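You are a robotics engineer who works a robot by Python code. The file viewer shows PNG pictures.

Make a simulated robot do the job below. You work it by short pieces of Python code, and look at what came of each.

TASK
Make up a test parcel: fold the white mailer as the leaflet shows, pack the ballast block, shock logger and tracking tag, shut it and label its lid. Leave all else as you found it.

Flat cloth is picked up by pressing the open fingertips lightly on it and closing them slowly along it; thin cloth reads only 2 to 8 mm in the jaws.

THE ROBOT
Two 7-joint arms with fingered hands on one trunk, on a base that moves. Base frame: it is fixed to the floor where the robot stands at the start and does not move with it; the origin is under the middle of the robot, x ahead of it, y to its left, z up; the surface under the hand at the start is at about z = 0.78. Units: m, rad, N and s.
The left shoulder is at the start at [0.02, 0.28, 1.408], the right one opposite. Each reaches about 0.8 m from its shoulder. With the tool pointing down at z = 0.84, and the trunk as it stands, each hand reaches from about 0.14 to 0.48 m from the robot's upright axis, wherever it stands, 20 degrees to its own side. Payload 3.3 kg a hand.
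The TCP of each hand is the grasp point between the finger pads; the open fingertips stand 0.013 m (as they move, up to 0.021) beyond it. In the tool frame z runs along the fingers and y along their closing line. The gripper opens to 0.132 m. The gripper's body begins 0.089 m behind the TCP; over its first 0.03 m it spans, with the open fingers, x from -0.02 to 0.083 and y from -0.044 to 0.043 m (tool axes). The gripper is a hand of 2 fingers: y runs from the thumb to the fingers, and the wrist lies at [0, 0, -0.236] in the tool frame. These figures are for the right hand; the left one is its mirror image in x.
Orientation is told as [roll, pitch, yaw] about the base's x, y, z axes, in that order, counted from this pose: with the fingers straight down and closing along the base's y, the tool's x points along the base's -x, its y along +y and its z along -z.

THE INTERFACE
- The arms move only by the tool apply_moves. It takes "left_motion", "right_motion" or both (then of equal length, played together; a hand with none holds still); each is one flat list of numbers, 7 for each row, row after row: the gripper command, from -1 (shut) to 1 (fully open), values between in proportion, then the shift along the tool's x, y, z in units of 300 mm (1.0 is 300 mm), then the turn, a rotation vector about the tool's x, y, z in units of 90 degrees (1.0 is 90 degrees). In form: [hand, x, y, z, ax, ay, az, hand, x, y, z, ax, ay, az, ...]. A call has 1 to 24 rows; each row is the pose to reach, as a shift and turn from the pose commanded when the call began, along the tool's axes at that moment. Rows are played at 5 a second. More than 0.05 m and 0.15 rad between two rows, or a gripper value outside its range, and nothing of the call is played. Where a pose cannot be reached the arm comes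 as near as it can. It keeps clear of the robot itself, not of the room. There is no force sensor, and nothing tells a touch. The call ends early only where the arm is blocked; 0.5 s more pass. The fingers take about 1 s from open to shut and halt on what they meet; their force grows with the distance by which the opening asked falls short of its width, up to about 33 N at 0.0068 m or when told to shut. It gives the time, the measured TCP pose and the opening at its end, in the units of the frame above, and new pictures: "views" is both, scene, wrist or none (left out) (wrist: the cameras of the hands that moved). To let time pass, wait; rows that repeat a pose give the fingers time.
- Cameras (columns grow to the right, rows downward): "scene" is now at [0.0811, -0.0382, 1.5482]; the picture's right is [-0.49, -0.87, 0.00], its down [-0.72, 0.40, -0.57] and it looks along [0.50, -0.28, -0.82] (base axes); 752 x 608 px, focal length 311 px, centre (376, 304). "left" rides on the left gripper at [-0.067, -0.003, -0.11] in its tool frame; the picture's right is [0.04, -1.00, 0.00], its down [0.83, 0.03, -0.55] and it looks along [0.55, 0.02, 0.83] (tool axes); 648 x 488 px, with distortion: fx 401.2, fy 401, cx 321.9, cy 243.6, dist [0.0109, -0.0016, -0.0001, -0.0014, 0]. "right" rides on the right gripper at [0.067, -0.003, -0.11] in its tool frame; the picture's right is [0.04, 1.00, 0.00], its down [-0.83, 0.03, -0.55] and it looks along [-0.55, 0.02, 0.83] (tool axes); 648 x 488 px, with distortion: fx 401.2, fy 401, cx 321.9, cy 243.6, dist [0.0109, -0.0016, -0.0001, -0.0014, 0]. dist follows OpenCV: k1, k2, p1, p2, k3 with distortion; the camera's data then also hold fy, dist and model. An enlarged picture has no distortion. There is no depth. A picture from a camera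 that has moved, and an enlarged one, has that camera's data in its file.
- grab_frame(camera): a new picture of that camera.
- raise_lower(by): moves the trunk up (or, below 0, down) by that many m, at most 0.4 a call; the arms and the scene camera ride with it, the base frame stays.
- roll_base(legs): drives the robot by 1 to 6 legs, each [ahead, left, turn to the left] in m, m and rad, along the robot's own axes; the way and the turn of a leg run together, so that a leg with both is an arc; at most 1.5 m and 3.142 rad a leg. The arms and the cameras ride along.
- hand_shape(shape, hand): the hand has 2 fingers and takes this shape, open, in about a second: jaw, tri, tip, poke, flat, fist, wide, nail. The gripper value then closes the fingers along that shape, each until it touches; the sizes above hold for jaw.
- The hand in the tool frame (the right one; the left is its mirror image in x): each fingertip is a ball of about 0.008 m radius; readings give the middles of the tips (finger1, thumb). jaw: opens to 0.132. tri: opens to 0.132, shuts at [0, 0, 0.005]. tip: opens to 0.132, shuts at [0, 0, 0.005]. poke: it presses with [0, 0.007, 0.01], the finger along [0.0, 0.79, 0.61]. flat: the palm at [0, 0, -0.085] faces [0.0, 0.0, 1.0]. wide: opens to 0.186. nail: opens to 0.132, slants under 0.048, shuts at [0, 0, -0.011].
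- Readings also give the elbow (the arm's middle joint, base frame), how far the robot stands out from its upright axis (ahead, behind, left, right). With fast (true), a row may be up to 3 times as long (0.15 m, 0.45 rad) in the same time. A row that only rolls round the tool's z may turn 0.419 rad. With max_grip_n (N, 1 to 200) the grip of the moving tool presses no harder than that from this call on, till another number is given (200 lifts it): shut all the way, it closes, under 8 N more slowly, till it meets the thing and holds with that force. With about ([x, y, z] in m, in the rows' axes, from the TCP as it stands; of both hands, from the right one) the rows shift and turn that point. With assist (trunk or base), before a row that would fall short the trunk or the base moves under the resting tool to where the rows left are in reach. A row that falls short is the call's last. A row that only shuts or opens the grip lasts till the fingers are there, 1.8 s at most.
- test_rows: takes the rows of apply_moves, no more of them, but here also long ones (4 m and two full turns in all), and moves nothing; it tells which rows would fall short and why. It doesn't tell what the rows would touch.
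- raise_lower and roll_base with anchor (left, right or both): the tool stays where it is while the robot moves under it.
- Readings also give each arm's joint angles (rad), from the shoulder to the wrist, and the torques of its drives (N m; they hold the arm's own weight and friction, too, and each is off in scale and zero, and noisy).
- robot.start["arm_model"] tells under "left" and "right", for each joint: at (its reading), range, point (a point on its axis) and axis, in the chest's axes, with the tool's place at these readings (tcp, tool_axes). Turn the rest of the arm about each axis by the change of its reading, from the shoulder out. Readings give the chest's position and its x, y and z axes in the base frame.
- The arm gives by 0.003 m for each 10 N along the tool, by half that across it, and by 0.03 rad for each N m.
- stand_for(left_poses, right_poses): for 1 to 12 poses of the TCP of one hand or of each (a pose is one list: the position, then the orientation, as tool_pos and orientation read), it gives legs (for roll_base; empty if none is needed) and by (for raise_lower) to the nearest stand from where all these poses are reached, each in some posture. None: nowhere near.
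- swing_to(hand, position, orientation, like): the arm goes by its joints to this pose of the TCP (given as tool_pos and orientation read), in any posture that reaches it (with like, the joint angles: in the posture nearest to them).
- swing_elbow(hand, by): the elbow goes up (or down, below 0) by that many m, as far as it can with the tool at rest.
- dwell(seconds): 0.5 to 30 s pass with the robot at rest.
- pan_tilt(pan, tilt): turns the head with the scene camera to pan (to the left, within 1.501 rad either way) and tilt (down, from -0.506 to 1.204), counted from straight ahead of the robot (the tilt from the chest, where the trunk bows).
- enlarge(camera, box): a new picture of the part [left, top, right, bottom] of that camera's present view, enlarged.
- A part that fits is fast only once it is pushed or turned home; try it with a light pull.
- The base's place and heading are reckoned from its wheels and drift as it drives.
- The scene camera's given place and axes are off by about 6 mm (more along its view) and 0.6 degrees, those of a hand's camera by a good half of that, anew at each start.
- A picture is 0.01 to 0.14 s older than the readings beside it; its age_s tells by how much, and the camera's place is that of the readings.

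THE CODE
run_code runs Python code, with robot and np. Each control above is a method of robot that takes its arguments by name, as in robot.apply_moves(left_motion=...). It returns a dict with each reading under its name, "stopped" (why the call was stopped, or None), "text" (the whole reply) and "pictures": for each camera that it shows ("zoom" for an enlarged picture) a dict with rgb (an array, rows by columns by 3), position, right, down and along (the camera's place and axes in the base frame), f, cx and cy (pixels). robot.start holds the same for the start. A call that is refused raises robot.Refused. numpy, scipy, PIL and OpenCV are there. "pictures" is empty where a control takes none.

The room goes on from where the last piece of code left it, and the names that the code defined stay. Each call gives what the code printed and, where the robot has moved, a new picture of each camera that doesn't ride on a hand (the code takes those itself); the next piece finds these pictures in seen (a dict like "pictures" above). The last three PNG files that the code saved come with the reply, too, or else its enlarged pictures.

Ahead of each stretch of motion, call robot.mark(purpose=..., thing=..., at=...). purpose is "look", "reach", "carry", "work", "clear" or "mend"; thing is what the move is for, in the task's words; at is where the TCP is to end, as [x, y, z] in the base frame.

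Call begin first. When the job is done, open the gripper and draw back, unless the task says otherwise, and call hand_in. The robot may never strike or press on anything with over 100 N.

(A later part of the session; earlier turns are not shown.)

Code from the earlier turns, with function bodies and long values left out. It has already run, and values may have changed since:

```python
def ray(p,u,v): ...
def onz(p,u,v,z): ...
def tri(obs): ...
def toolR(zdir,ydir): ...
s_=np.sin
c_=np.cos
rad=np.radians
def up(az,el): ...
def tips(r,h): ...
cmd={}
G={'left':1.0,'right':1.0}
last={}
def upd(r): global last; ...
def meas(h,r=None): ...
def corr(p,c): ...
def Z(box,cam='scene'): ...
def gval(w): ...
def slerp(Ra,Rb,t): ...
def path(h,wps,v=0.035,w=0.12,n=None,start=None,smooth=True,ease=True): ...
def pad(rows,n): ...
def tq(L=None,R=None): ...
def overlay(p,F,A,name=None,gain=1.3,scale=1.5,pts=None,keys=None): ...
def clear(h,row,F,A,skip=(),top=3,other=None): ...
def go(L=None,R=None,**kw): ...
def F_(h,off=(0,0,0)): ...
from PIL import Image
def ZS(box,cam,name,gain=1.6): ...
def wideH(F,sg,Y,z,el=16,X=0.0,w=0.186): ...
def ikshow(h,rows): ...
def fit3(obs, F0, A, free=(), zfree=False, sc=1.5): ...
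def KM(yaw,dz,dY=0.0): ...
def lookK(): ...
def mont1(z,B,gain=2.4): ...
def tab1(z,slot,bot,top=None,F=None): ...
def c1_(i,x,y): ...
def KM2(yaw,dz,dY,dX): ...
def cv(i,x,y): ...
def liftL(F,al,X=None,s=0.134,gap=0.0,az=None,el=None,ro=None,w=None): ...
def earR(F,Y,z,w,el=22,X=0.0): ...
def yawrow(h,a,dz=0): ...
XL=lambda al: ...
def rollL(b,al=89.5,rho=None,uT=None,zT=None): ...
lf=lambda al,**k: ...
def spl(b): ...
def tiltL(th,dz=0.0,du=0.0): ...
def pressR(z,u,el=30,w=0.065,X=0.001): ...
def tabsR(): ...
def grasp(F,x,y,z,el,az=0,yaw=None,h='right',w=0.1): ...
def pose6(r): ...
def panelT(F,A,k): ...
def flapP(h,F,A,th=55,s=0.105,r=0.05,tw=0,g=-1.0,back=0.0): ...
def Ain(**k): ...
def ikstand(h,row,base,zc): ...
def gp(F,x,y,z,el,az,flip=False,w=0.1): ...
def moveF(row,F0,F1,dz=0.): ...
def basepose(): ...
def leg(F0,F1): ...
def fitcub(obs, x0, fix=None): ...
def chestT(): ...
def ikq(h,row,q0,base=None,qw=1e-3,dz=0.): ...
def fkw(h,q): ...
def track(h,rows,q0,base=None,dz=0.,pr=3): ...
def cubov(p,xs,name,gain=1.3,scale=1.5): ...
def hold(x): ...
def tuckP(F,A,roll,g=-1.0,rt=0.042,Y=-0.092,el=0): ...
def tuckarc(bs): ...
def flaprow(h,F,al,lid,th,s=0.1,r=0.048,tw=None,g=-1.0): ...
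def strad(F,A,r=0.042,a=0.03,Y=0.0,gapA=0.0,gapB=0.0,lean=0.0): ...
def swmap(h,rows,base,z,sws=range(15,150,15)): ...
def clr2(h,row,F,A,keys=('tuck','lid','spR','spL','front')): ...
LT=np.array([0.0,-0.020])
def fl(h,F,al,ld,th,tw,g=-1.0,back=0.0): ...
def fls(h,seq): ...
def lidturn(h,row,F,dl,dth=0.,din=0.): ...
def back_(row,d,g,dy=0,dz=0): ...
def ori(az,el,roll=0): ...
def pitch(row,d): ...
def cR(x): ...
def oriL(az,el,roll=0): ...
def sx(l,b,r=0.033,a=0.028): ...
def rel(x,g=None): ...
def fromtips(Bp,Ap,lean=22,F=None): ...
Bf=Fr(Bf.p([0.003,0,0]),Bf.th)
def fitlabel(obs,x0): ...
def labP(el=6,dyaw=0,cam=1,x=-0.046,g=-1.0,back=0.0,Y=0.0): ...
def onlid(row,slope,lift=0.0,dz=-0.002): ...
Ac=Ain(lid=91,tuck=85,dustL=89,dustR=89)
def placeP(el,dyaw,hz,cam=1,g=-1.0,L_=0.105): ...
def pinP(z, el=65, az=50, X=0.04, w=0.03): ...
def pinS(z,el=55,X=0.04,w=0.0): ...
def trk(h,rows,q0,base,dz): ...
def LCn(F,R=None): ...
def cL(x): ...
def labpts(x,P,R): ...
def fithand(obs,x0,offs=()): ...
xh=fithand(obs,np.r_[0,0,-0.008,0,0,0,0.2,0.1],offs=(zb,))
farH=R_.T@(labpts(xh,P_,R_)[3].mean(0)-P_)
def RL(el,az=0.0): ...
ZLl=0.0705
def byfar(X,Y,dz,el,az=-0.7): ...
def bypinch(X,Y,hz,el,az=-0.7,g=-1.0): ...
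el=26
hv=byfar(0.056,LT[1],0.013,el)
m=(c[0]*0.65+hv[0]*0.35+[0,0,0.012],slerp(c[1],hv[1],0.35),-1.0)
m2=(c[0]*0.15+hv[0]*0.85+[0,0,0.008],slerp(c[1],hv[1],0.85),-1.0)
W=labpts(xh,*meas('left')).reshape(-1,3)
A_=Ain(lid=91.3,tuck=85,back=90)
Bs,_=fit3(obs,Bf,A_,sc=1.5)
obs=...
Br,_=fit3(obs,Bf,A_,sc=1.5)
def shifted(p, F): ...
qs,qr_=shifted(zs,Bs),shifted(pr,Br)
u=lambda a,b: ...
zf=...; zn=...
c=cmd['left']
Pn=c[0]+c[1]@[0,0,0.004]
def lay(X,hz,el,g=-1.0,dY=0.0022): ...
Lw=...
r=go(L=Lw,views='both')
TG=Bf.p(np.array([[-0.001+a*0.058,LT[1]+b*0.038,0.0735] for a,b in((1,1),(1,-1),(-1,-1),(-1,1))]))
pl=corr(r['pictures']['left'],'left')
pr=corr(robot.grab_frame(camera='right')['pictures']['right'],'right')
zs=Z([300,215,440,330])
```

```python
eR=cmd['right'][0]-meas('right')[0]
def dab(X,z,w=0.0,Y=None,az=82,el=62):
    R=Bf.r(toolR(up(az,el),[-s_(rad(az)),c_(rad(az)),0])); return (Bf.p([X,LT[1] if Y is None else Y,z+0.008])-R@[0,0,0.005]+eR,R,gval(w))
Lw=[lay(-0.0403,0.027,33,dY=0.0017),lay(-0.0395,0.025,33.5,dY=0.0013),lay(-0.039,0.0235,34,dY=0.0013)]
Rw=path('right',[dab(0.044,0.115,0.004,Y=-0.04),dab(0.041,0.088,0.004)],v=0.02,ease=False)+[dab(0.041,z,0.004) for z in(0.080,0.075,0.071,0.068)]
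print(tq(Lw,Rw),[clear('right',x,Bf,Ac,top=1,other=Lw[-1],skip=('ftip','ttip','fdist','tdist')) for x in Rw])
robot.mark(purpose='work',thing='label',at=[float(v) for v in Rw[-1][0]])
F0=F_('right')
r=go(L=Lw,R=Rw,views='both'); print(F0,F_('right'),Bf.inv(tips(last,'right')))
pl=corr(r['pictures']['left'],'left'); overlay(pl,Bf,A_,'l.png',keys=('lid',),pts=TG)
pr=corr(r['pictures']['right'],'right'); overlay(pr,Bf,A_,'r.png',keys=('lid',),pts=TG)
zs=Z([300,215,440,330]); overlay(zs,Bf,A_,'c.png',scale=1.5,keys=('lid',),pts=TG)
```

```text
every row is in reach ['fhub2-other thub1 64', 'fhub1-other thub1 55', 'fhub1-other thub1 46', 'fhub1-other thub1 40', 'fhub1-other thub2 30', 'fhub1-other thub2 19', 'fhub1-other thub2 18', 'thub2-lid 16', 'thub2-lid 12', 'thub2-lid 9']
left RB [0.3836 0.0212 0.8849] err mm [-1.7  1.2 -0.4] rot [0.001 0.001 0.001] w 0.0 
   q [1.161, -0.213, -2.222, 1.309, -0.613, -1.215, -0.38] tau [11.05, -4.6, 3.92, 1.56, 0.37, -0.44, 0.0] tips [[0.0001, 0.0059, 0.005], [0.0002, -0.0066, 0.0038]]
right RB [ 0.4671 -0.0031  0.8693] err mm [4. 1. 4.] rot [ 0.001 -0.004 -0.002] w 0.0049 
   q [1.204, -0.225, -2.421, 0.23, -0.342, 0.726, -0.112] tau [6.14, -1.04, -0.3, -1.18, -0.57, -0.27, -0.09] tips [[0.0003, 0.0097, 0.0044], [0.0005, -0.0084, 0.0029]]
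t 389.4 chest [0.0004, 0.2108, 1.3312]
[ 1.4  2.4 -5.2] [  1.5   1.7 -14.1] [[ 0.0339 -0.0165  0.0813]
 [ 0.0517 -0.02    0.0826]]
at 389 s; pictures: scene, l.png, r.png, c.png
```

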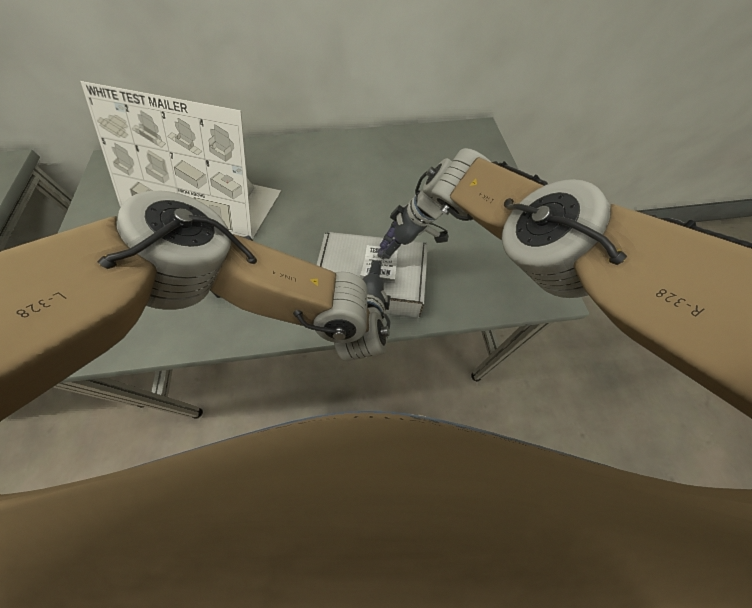

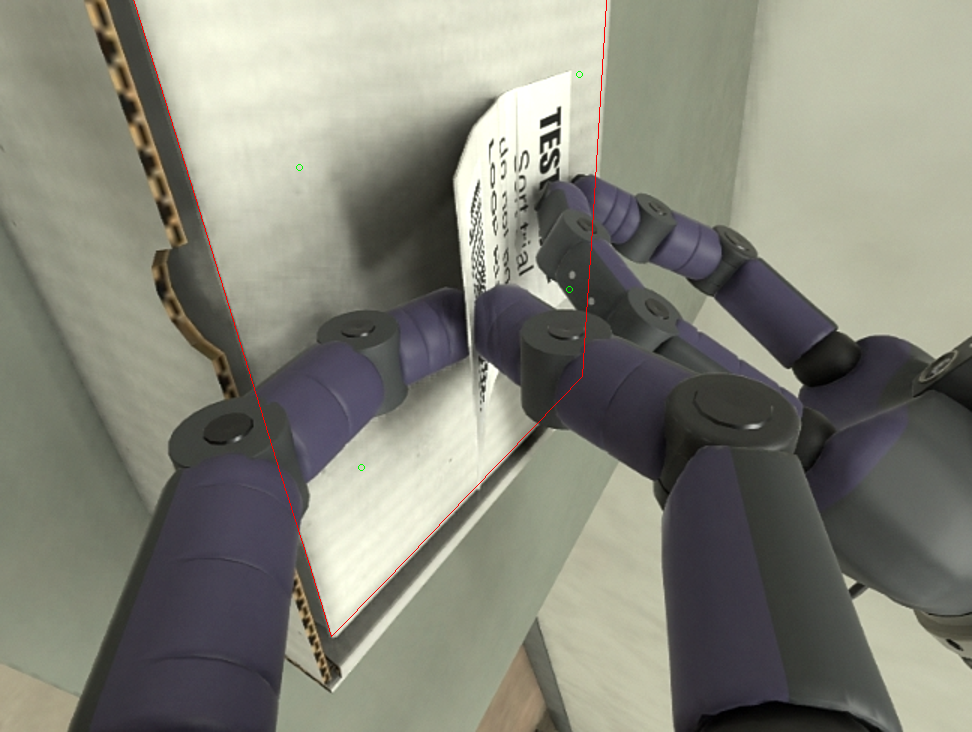

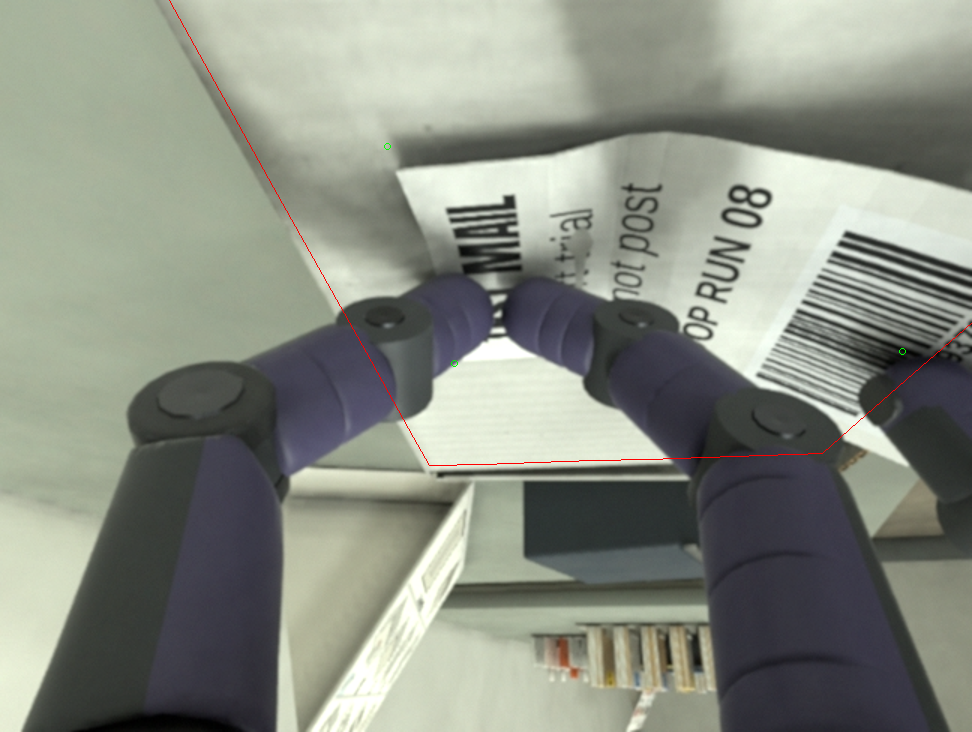

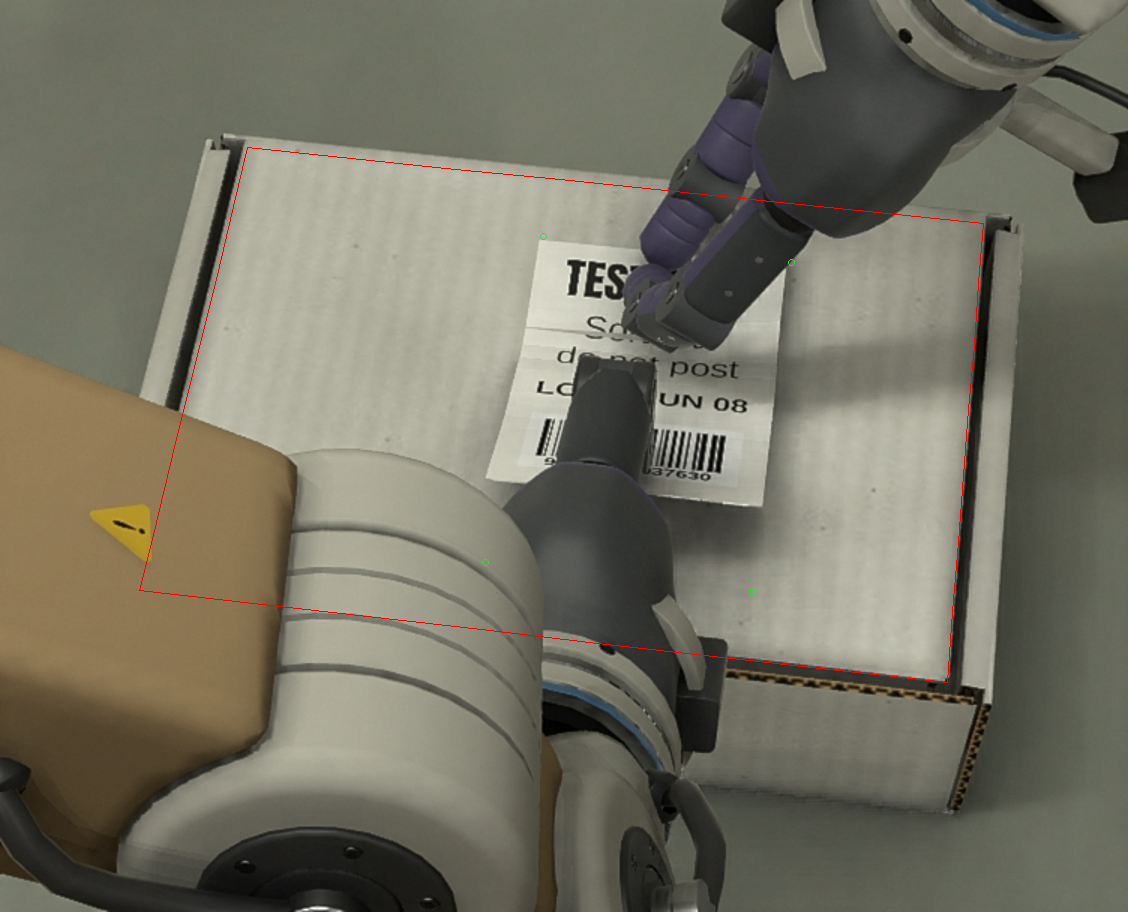

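```python
ZS([230,60,490,255],'right','a.png',1.0); ZS([280,30,440,200],'left','b.png',1.0); ZS([355,238,405,282],'scene','c.png',1.1)
```

```text
at 389 s; pictures: a.png, b.png, c.png
```

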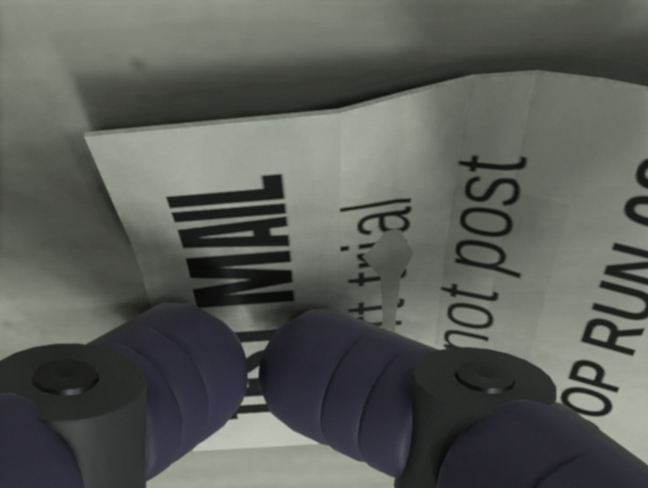

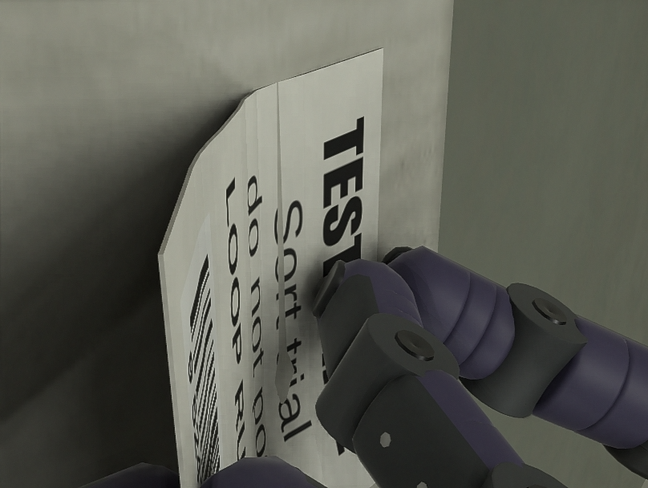

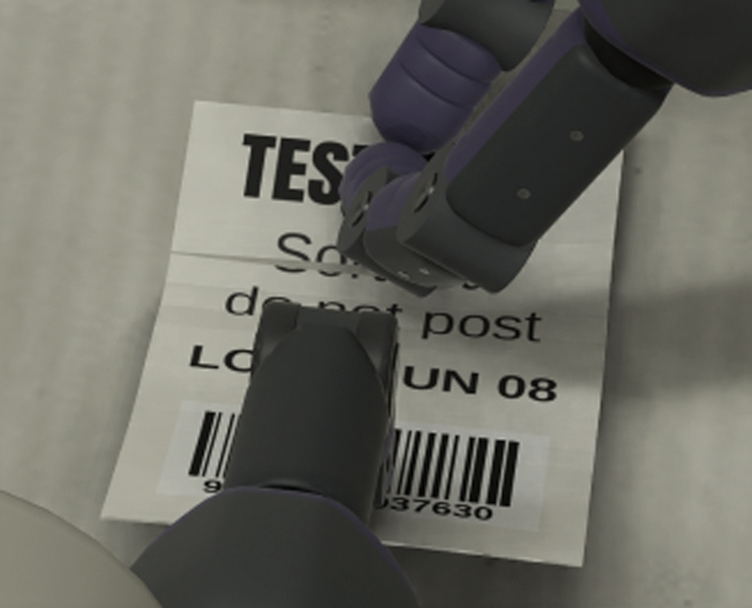

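```python
import inspect
print(cmd, G)
Z([300,215,440,330])
```

```text
{'right': (array([0.5062, 0.0694, 0.8653]), array([[-0.4201, -0.8795,  0.2234],
       [-0.7766,  0.4758,  0.4129],
       [-0.4695,  0.    , -0.8829]])), 'left': (array([0.4307, 0.0998, 0.8853]), array([[-0.3504, -0.5237,  0.7765],
       [-0.9366,  0.1959, -0.2905],
       [ 0.    , -0.829 , -0.5592]]))} {'left': -1.0, 'right': -0.9393939393939394}
at 389 s; pictures: 1021_zoom.png
```

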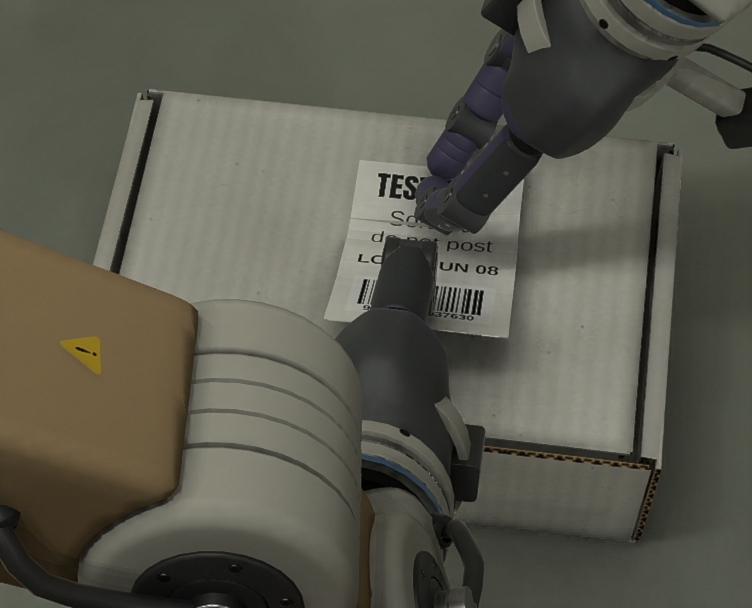

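```python
pl=robot.grab_frame(camera='left')['pictures']['left']; pr=robot.grab_frame(camera='right')['pictures']['right']
Image.fromarray(np.clip(pl['rgb'].astype(float)*1.3,0,255).astype('uint8')).save('l.png')
Image.fromarray(np.clip(pr['rgb'].astype(float)*1.3,0,255).astype('uint8')).save('r.png')
print(F_('left'),F_('right'))
print([Bf.inv(np.array(t)).round(4) for t in tips(last,'left')],[Bf.inv(np.array(t)).round(4) for t in tips(last,'right')])
```

```text
[-1.8 -1.1  2. ] [  1.5   1.7 -14.1]
[array([-0.0428, -0.019 ,  0.0933]), array([-0.0368, -0.0191,  0.1043])] [array([ 0.0339, -0.0165,  0.0813]), array([ 0.0517, -0.02  ,  0.0826])]
at 389 s; pictures: l.png, r.png
```

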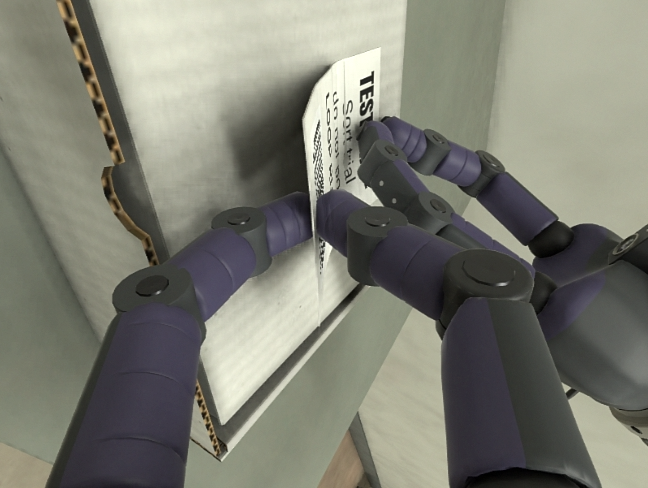

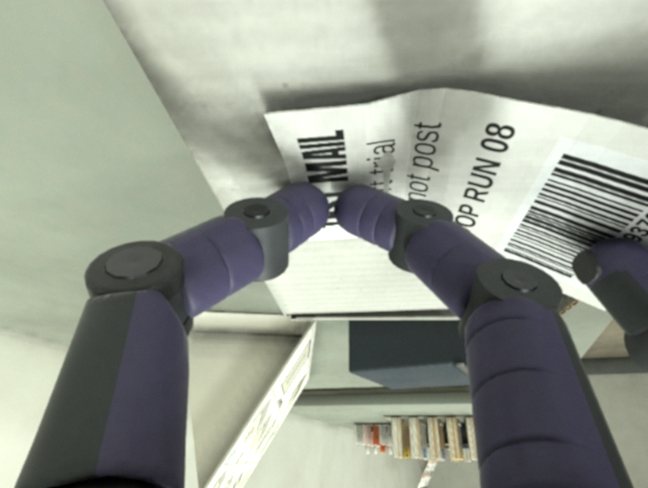

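```python
g1=gval(0.013)
r0=lay(-0.0395,0.0265,34,g1,dY=0.0013)
r1=lay(-0.060,0.0275,35,g1,dY=0.0013)
r2=lay(-0.082,0.034,37,g1,dY=0.004)
rows=[r0,r0,r0,r0]+path('left',[r1,r2],v=0.012,start=r0)
print(len(rows),tq(rows))
for r in (r0,r1,r2): print(clear('left',r,Bf,Ac))
```

```text
9 every row is in reach
fhub2-lid 8, fmid-front 9, fmid-tuck 10
fhub2-front 9, fdist-tuck 12, fdist-lid 12
ftip-front 18, ftip-tuck 21, ftip-lid 21
at 389 s; pictures: scene
```

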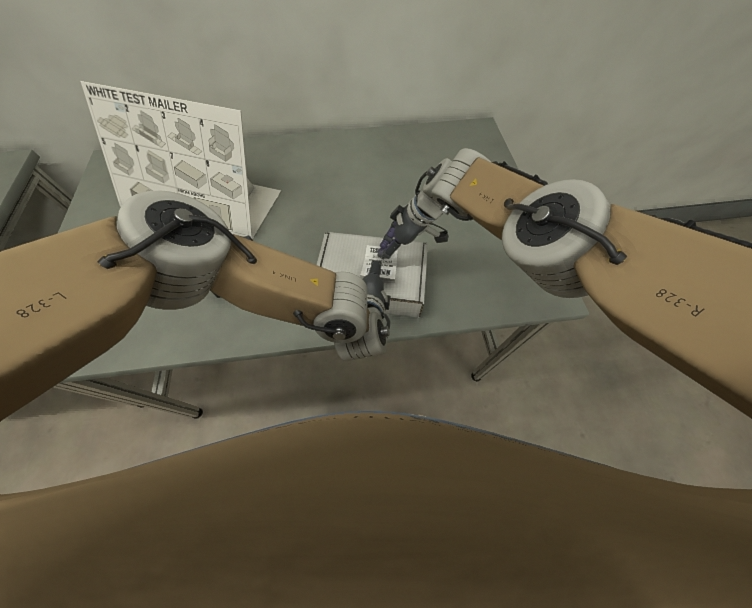

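```python
ro=(cmd['left'][0],cmd['left'][1],g1)
print(clear('left',ro,Bf,Ac))
r1=lay(-0.056,0.027,35,g1,dY=0.0013)
robot.mark(purpose='clear',thing='label',at=[float(x) for x in r2[0]])
rows=[ro]+path('left',[r1,r2],v=0.012,start=ro)
go(L=rows)
print(F_('left'),F_('right'))
z=Z([300,215,440,330])
pl=robot.grab_frame(camera='left')['pictures']['left']; pr=robot.grab_frame(camera='right')['pictures']['right']
Image.fromarray(z['rgb']).save('z.png')
Image.fromarray(np.clip(pl['rgb'].astype(float)*1.3,0,255).astype('uint8')).save('l.png')
Image.fromarray(np.clip(pr['rgb'].astype(float)*1.0,0,255).astype('uint8')).save('r.png')
```

```text
fhub2-lid 5, fmid-front 6, fmid-tuck 6
left RB [0.345  0.0351 0.8947] err mm [ 0.3  1.  -1.3] rot [-0.003 -0.001 -0.002] w 0.0129 
   q [1.093, -0.117, -2.044, 1.497, -0.791, -1.365, -0.377] tau [10.13, -4.0, 4.44, 2.17, 0.25, -0.65, -0.02] tips [[0.0003, 0.0141, 0.0046], [-0.0003, -0.014, 0.0038]]
t 392.4 chest [0.0009, 0.2119, 1.3319]
[-1.4 -0.2  2.6] [  0.3  -0.1 -16. ]
at 393 s; pictures: scene, z.png, l.png, r.png
```

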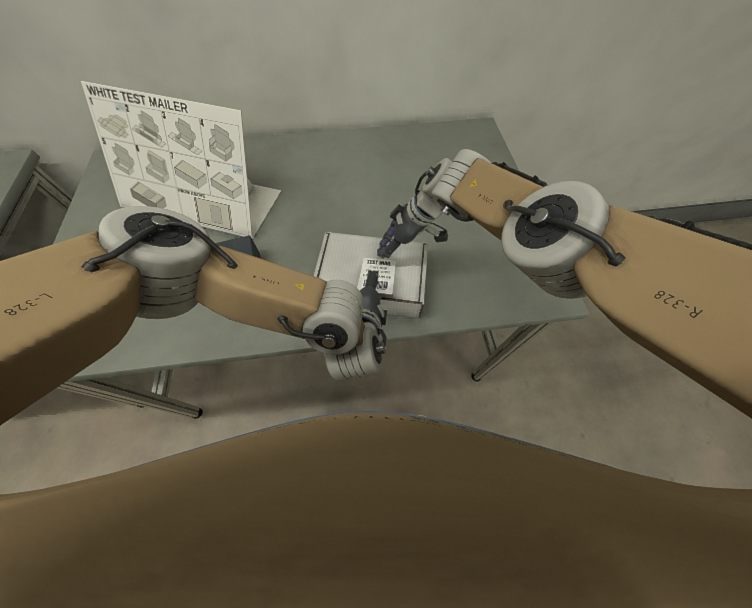

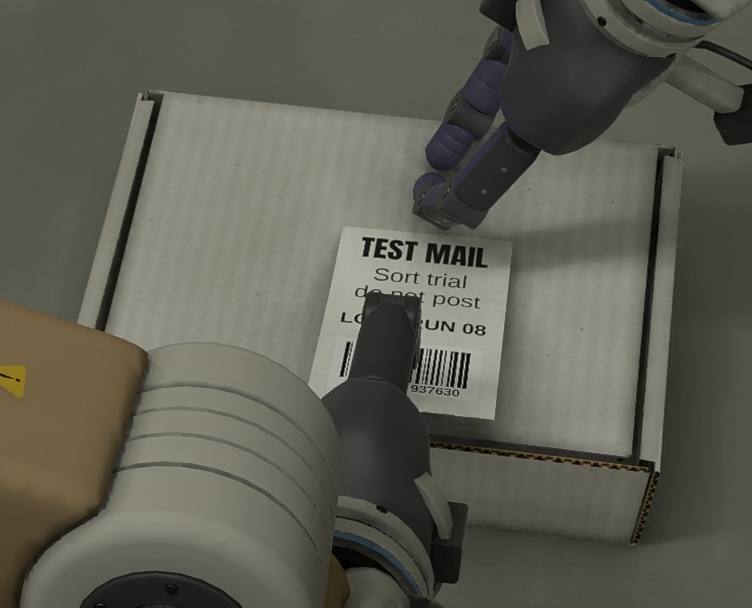

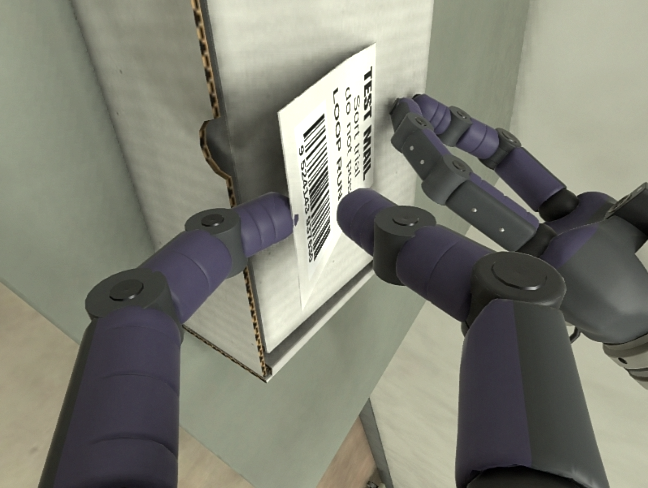

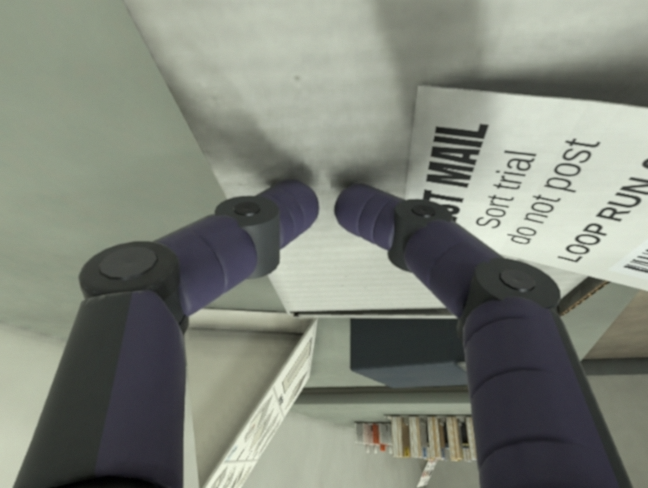

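```python
z1=ZS([230,150,390,270],'left','a.png',1.4)
z2=ZS([240,20,440,320],'left','b.png',1.3)
z3=ZS([380,60,648,300],'right','c.png',1.0)
```

```text
at 393 s; pictures: a.png, b.png, c.png
```

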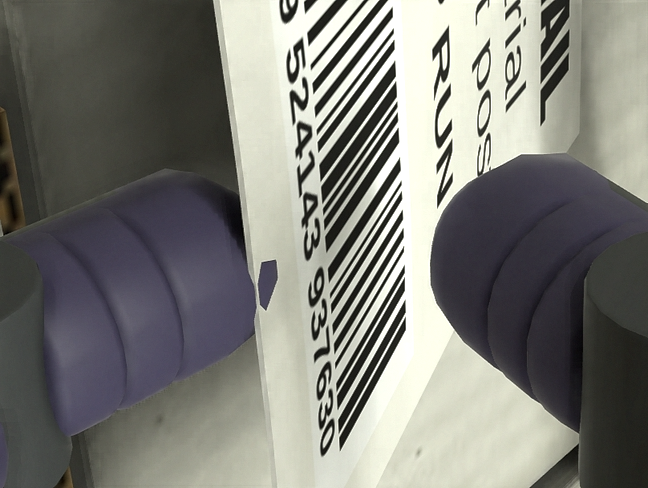

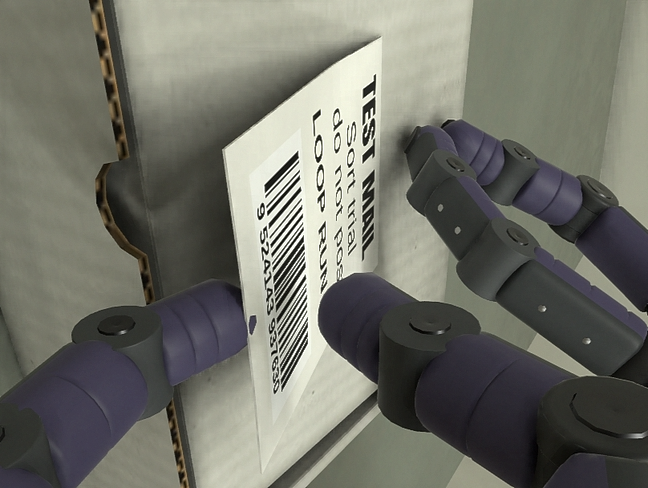

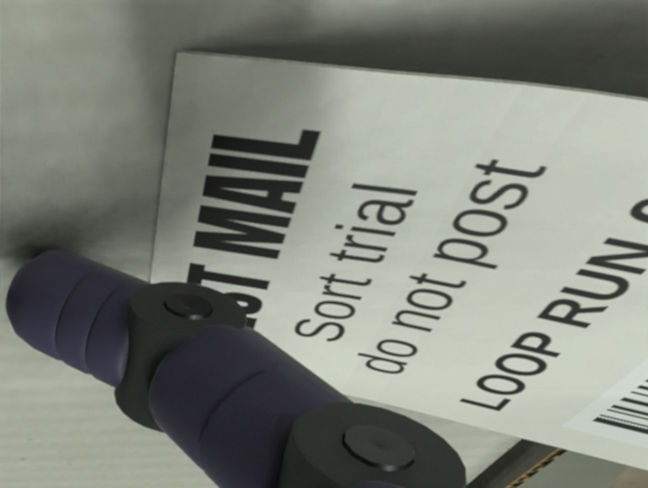

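```python
z4=ZS([195,155,255,205],'scene','d.png',1.5)
z5=ZS([165,180,250,245],'scene','e.png',1.5)
z6=ZS([345,240,415,305],'scene','f.png',1.5)
```

```text
at 393 s; pictures: d.png, e.png, f.png
```

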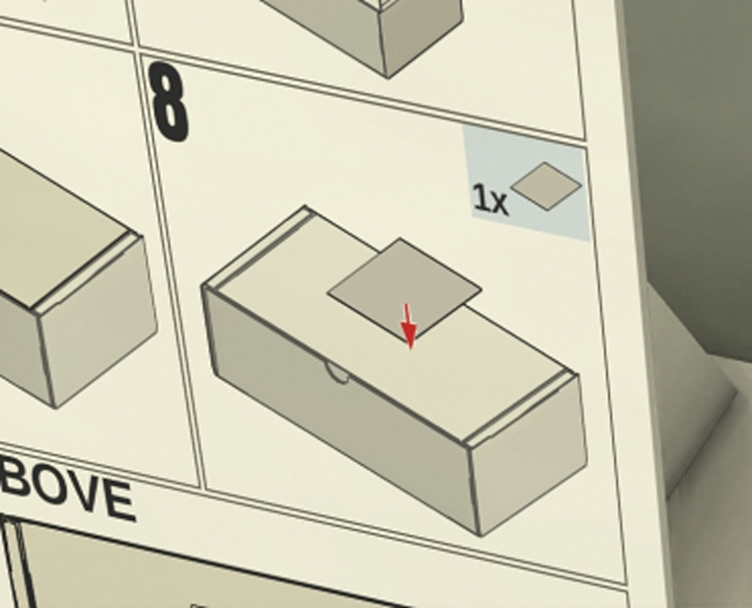

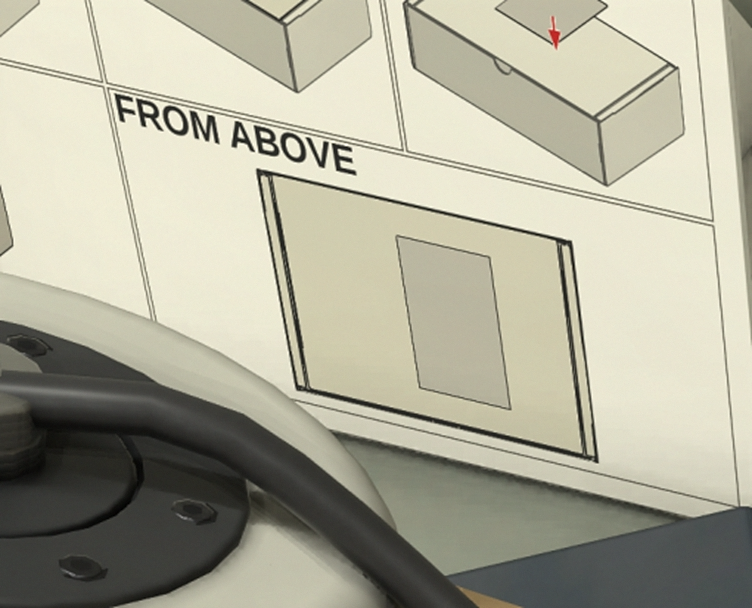

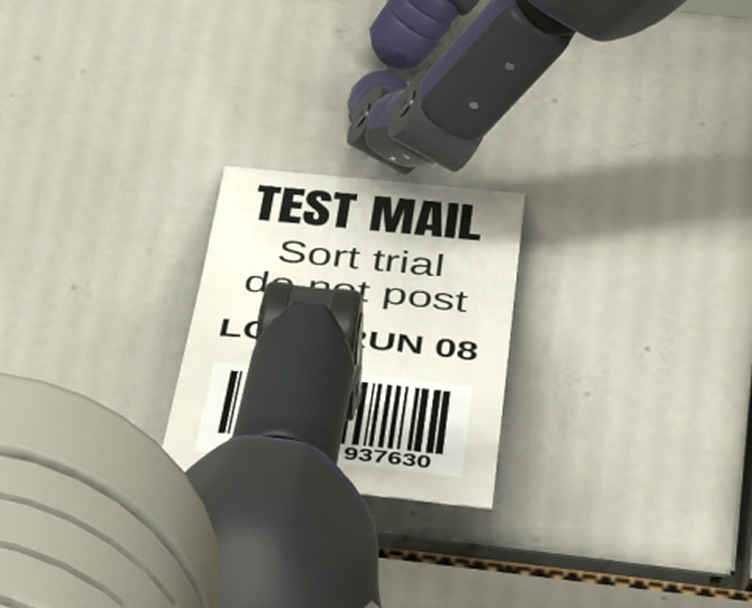

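```python
for nm,obs in dict(FL=[(z6,224,167),(z2,382,36)],FR=[(z6,525,192),(z3,177,52)],NR=[(z6,493,508),(z2,262,472)],FR2=[(z6,525,192),(z2,378,272)]).items():
    X,res=tri(obs); print(nm,Bf.inv(X).round(4),np.round(res,4))
zl=Bf.p([0,0,0.073])[2]
print([Bf.inv(onz(z6,*uv,zl)).round(4) for uv in[(224,167),(525,192)]],Bf.inv(onz(z2,382,36,zl)).round(4),Bf.inv(onz(z3,177,52,zl)).round(4))
print([Bf.inv(np.array(t)).round(4) for t in tips(last,'left')])
for zz in (0.095,0.10,0.105,0.11):
    print(zz,Bf.inv(onz(z2,223,149,Bf.p([0,0,zz])[2])).round(4),Bf.inv(onz(z6,493,508,Bf.p([0,0,zz])[2])).round(4))
```

```text
FL [0.0203 0.0224 0.07  ] [0.0006 0.0006]
FR [ 0.0202 -0.0551  0.0719] [0.0007 0.0007]
NR [-0.0874 -0.0564  0.1031] [0.0006 0.0006]
FR2 [ 0.0199 -0.0551  0.0724] [0.0006 0.0006]
[array([0.0179, 0.0214, 0.073 ]), array([ 0.0201, -0.0547,  0.073 ])] [0.0159 0.0237 0.073 ] [ 0.02   -0.0568  0.073 ]
[array([-0.0894, -0.0162,  0.0968]), array([-0.0731, -0.0156,  0.1197])]
0.095 [-0.0802  0.0173  0.095 ] [-0.0835 -0.0565  0.095 ]
0.1 [-0.0854  0.0193  0.1   ] [-0.0863 -0.0566  0.1   ]
0.105 [-0.0907  0.0213  0.105 ] [-0.0891 -0.0567  0.105 ]
0.11 [-0.0959  0.0233  0.11  ] [-0.0919 -0.0567  0.11  ]
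at 393 s; pictures: none, as the robot has not moved
```

```python
def onY(p,u,v,Y):
    o=Bf.inv(np.array(p['position'])); d=Bf.inv(np.array(p['position'])+ray(p,u,v))-o
    return o+d*(Y-o[1])/d[1]
za=Z([270,30,390,130],'left'); zb=Z([400,40,648,200],'right')
Image.fromarray(np.clip(za['rgb']*1.3,0,255).astype('uint8')).save('a.png'); Image.fromarray(zb['rgb']).save('b.png')
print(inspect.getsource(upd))
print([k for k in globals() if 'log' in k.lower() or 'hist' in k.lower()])
```

```text
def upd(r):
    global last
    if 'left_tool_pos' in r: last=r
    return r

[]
at 393 s; pictures: a.png, b.png
```

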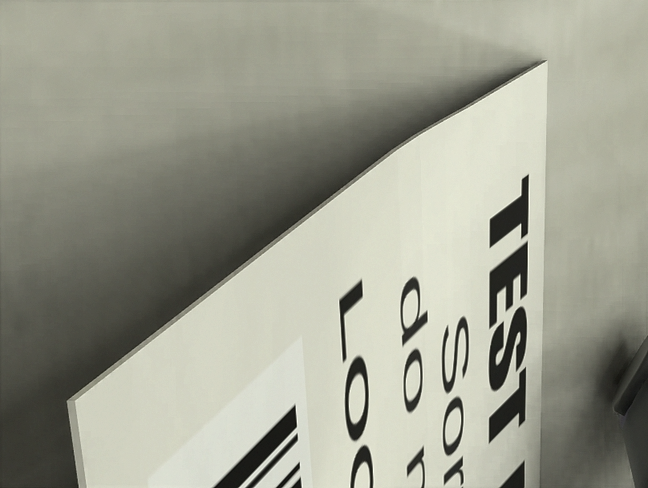

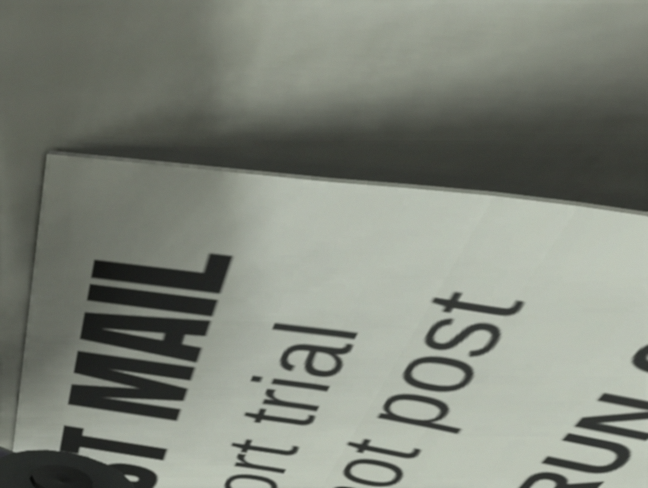

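```python
for uv in [(547,61),(480,98),(412,137),(388,155),(300,225),(200,303),(72,402)]:
    print('L',onY(za,*uv,0.0215).round(4))
for uv in [(47,154),(200,168),(320,180),(490,195),(575,205),(647,216)]:
    print('R',onY(zb,*uv,-0.0555).round(4))
```

```text
L [0.03   0.0215 0.0647]
L [0.0065 0.0215 0.0711]
L [-0.0141  0.0215  0.0769]
L [-0.0222  0.0215  0.0799]
L [-0.0483  0.0215  0.0898]
L [-0.0704  0.0215  0.0981]
L [-0.0914  0.0215  0.1059]
R [ 0.0198 -0.0555  0.0716]
R [ 0.0065 -0.0555  0.0746]
R [-0.0034 -0.0555  0.077 ]
R [-0.0168 -0.0555  0.0799]
R [-0.0231 -0.0555  0.0815]
R [-0.0282 -0.0555  0.0832]
at 393 s; pictures: none, as the robot has not moved
```

```python
hov=dab(0.037,0.093,0.004,az=78,el=60)
Rr=path('right',[dab(0.040,0.083,0.004,az=81,el=61.5),hov],v=0.012,ease=False,n=3)
l1=lay(-0.064,0.030,36,g1,dY=0.002); l2=lay(-0.0465,0.0265,35,g1,dY=0.0005)
Lr=[cmd['left']+(G['left'],)]*2+path('left',[l1,l2],v=0.008)
print(len(Lr),tq(Lr,pad(Rr,len(Lr))))
print(clear('left',l2,Bf,Ac,other=hov))
robot.mark(purpose='mend',thing='label',at=[float(x) for x in l2[0]])
go(L=Lr,R=Rr)
def look3(sb=[335,228,425,308]):
    global z,pl,pr
    z=Z(sb); pl=corr(robot.grab_frame(camera='left')['pictures']['left'],'left'); pr=corr(robot.grab_frame(camera='right')['pictures']['right'],'right')
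    im=Image.fromarray(np.clip(z['rgb']*1.3,0,255).astype('uint8')); im.save('z.png')
    Image.fromarray(np.clip(pl['rgb'].astype(float)*1.3,0,255).astype('uint8')).save('l.png')
    Image.fromarray(pr['rgb']).save('r.png')
look3()
print([Bf.inv(np.array(t)).round(4) for t in tips(last,'left')],[Bf.inv(np.array(t)).round(4) for t in tips(last,'right')])
```

```text
8 every row is in reach
fhub2-lid 8, fhub2-tuck 9, fmid-front 9
left RB [0.3778 0.0227 0.8879] err mm [-0.   1.5 -0.5] rot [0.005 0.002 0.   ] w 0.0137 
   q [1.152, -0.19, -2.161, 1.354, -0.665, -1.244, -0.391] tau [11.09, -3.48, 4.11, 0.94, 0.37, -0.61, -0.01] tips [[0.0003, 0.0152, 0.0053], [-0.0003, -0.014, 0.0038]]
right RB [ 0.4594 -0.0025  0.8889] err mm [ 0.4  0.5 -1.3] rot [-0.001  0.    -0.001] w 0.0046 
   q [1.304, 0.01, -1.939, 0.712, -0.63, 0.297, -0.356] tau [11.91, -0.56, 2.22, -0.77, 0.54, 0.03, -0.04] tips [[0.0003, 0.0097, 0.0044], [0.0, -0.0109, 0.0046]]
t 395.2 chest [0.0014, 0.209, 1.3294]
[array([-0.054 , -0.0192,  0.0885]), array([-0.0384, -0.0187,  0.1133])] [array([ 0.0267, -0.0173,  0.101 ]), array([ 0.0469, -0.0213,  0.101 ])]
at 395 s; pictures: scene, z.png, l.png, r.png
```

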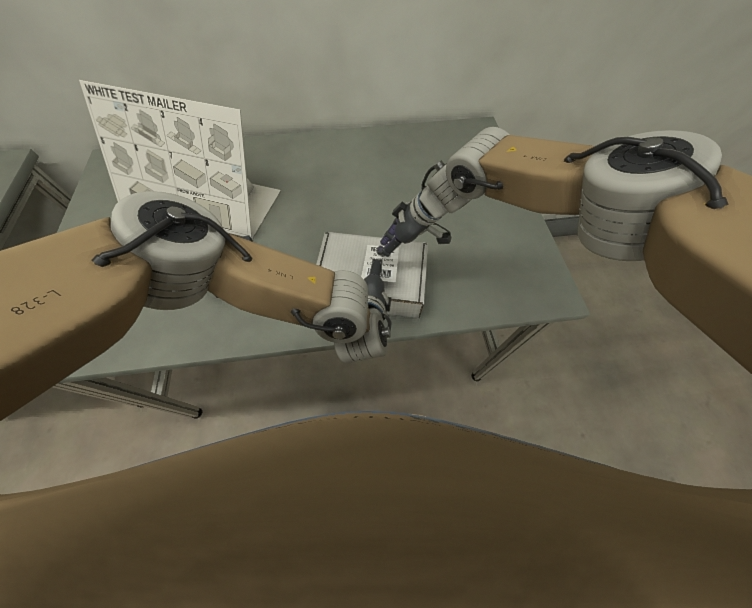

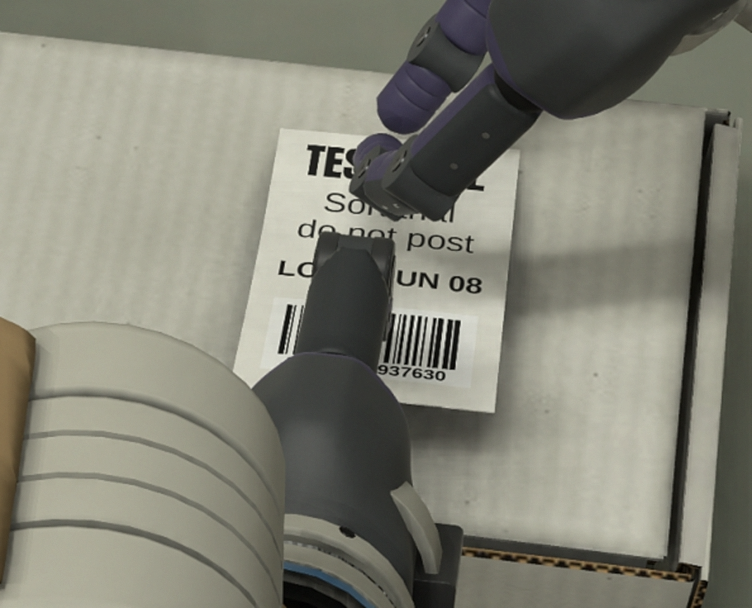

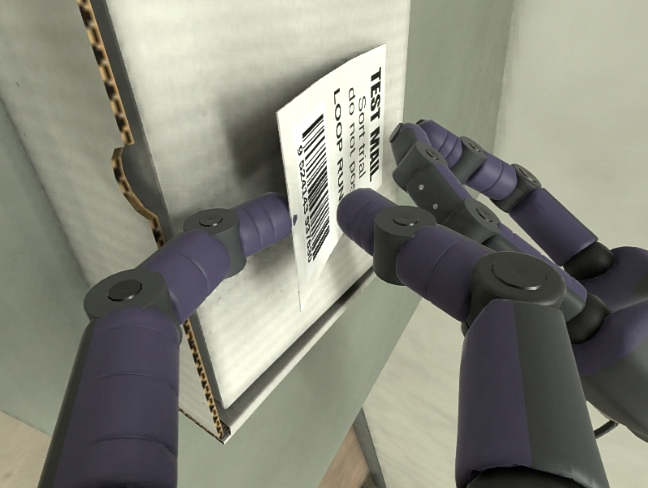

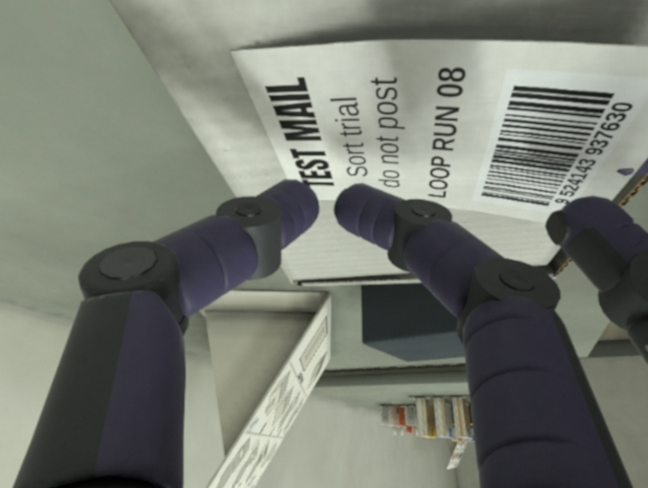

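```python
zl=Bf.p([0,0,0.0735])[2]
print('scene',[Bf.inv(onz(z,*uv,zl)).round(4) for uv in[(280,128),(520,149)]])
print('left',Bf.inv(onz(pl,386,44,zl)).round(4),'right',Bf.inv(onz(pr,231,52,zl)).round(4))
print(TG)
# lid corners in the same scene zoom
zf=Z([300,215,440,330]); overlay(zf,Bf,Ac,'o.png',1,[Bf.p([x,y,0.0735]) for x in(0.058,-0.058) for y in (0.018,-0.058)])
za=ZS([250,170,350,245],'left','a.png',1.4); zb=ZS([540,110,648,230],'right','b.png',1.0)
```

```text
scene [array([0.0561, 0.0179, 0.0735]), array([ 0.0577, -0.0582,  0.0735])]
left [0.0496 0.0212 0.0735] right [ 0.0552 -0.0602  0.0735]
[[0.5363 0.1005 0.8574]
 [0.5098 0.0293 0.8574]
 [0.4011 0.0698 0.8574]
 [0.4276 0.141  0.8574]]
Traceback (most recent call last):
  File "code326", line 6, in <module>
    zf=Z([300,215,440,330]); overlay(zf,Bf,Ac,'o.png',1,[Bf.p([x,y,0.0735]) for x in(0.058,-0.058) for y in (0.018,-0.058)])
                             ~~~~~~~^^^^^^^^^^^^^^^^^^^^^^^^^^^^^^^^^^^^^^^^^^^^^^^^^^^^^^^^^^^^^^^^^^^^^^^^^^^^^^^^^^^^^^^^
  File "code25", line 35, in overlay
    im=Image.fromarray(np.clip(p['rgb']*float(gain),0,255).astype(np.uint8)); im=im.resize((int(im.width*scale),int(im.height*scale)),Image.BICUBIC); d=ImageDraw.Draw(im)
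                                                                                            ~~~^^^^^^^^^^^^^^^^
TypeError: int() argument must be a string, a bytes-like object or a real number, not 'list'
at 395 s; pictures: 1047_zoom.png
```

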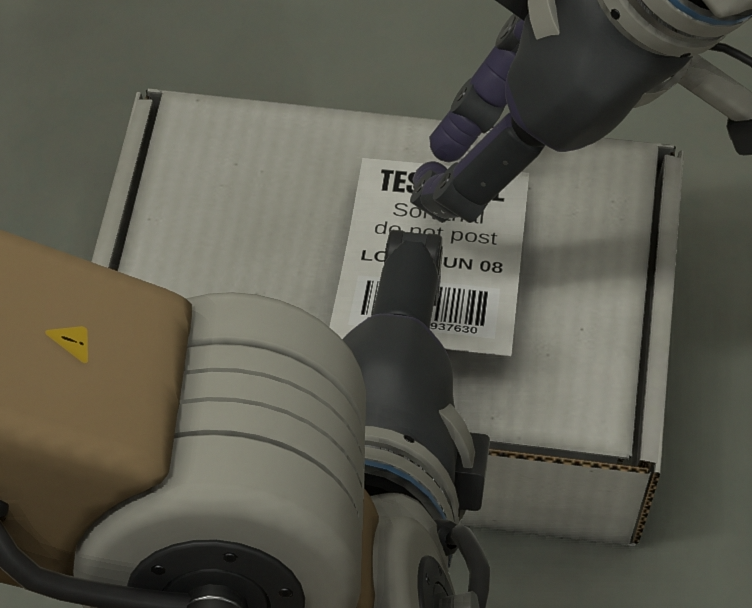

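```python
d1=dab(0.038,0.080,0.004,az=78,el=60); d2=dab(0.038,0.0695,0.004,az=78,el=60)
rows=[dab(0.0375,0.087,0.004,az=78,el=60),d1,dab(0.038,0.076,0.004,az=78,el=60),dab(0.038,0.0725,0.004,az=78,el=60),d2,d2]
robot.mark(purpose='work',thing='label',at=[float(x) for x in d2[0]])
print(F_('right'))
go(R=rows)
print(F_('right'),F_('left'))
look3()
za=ZS([260,20,460,240],'left','l.png',1.3)
print([Bf.inv(np.array(t)).round(4) for t in tips(last,'left')],[Bf.inv(np.array(t)).round(4) for t in tips(last,'right')])
```

```text
[ 0.7  1.1 -3.6]
right RB [ 0.4629 -0.0035  0.8693] err mm [ 2.9 -0.2  2.6] rot [ 0.001 -0.007 -0.   ] w 0.0046 
   q [1.246, -0.068, -1.997, 0.531, -0.583, 0.382, -0.382] tau [7.82, -1.18, 0.69, 0.46, -0.46, 0.01, -0.05] tips [[0.0003, 0.0097, 0.0044], [0.0004, -0.0086, 0.0035]]
t 396.9 chest [0.0015, 0.2088, 1.3291]
[ -0.1   2.4 -11.2] [-0.3 -1.4  1.1]
[array([-0.0542, -0.0188,  0.0902]), array([-0.0384, -0.0188,  0.1132])] [array([ 0.0303, -0.0173,  0.0814]), array([ 0.0481, -0.0217,  0.0822])]
at 397 s; pictures: scene, z.png, r.png, l.png
```

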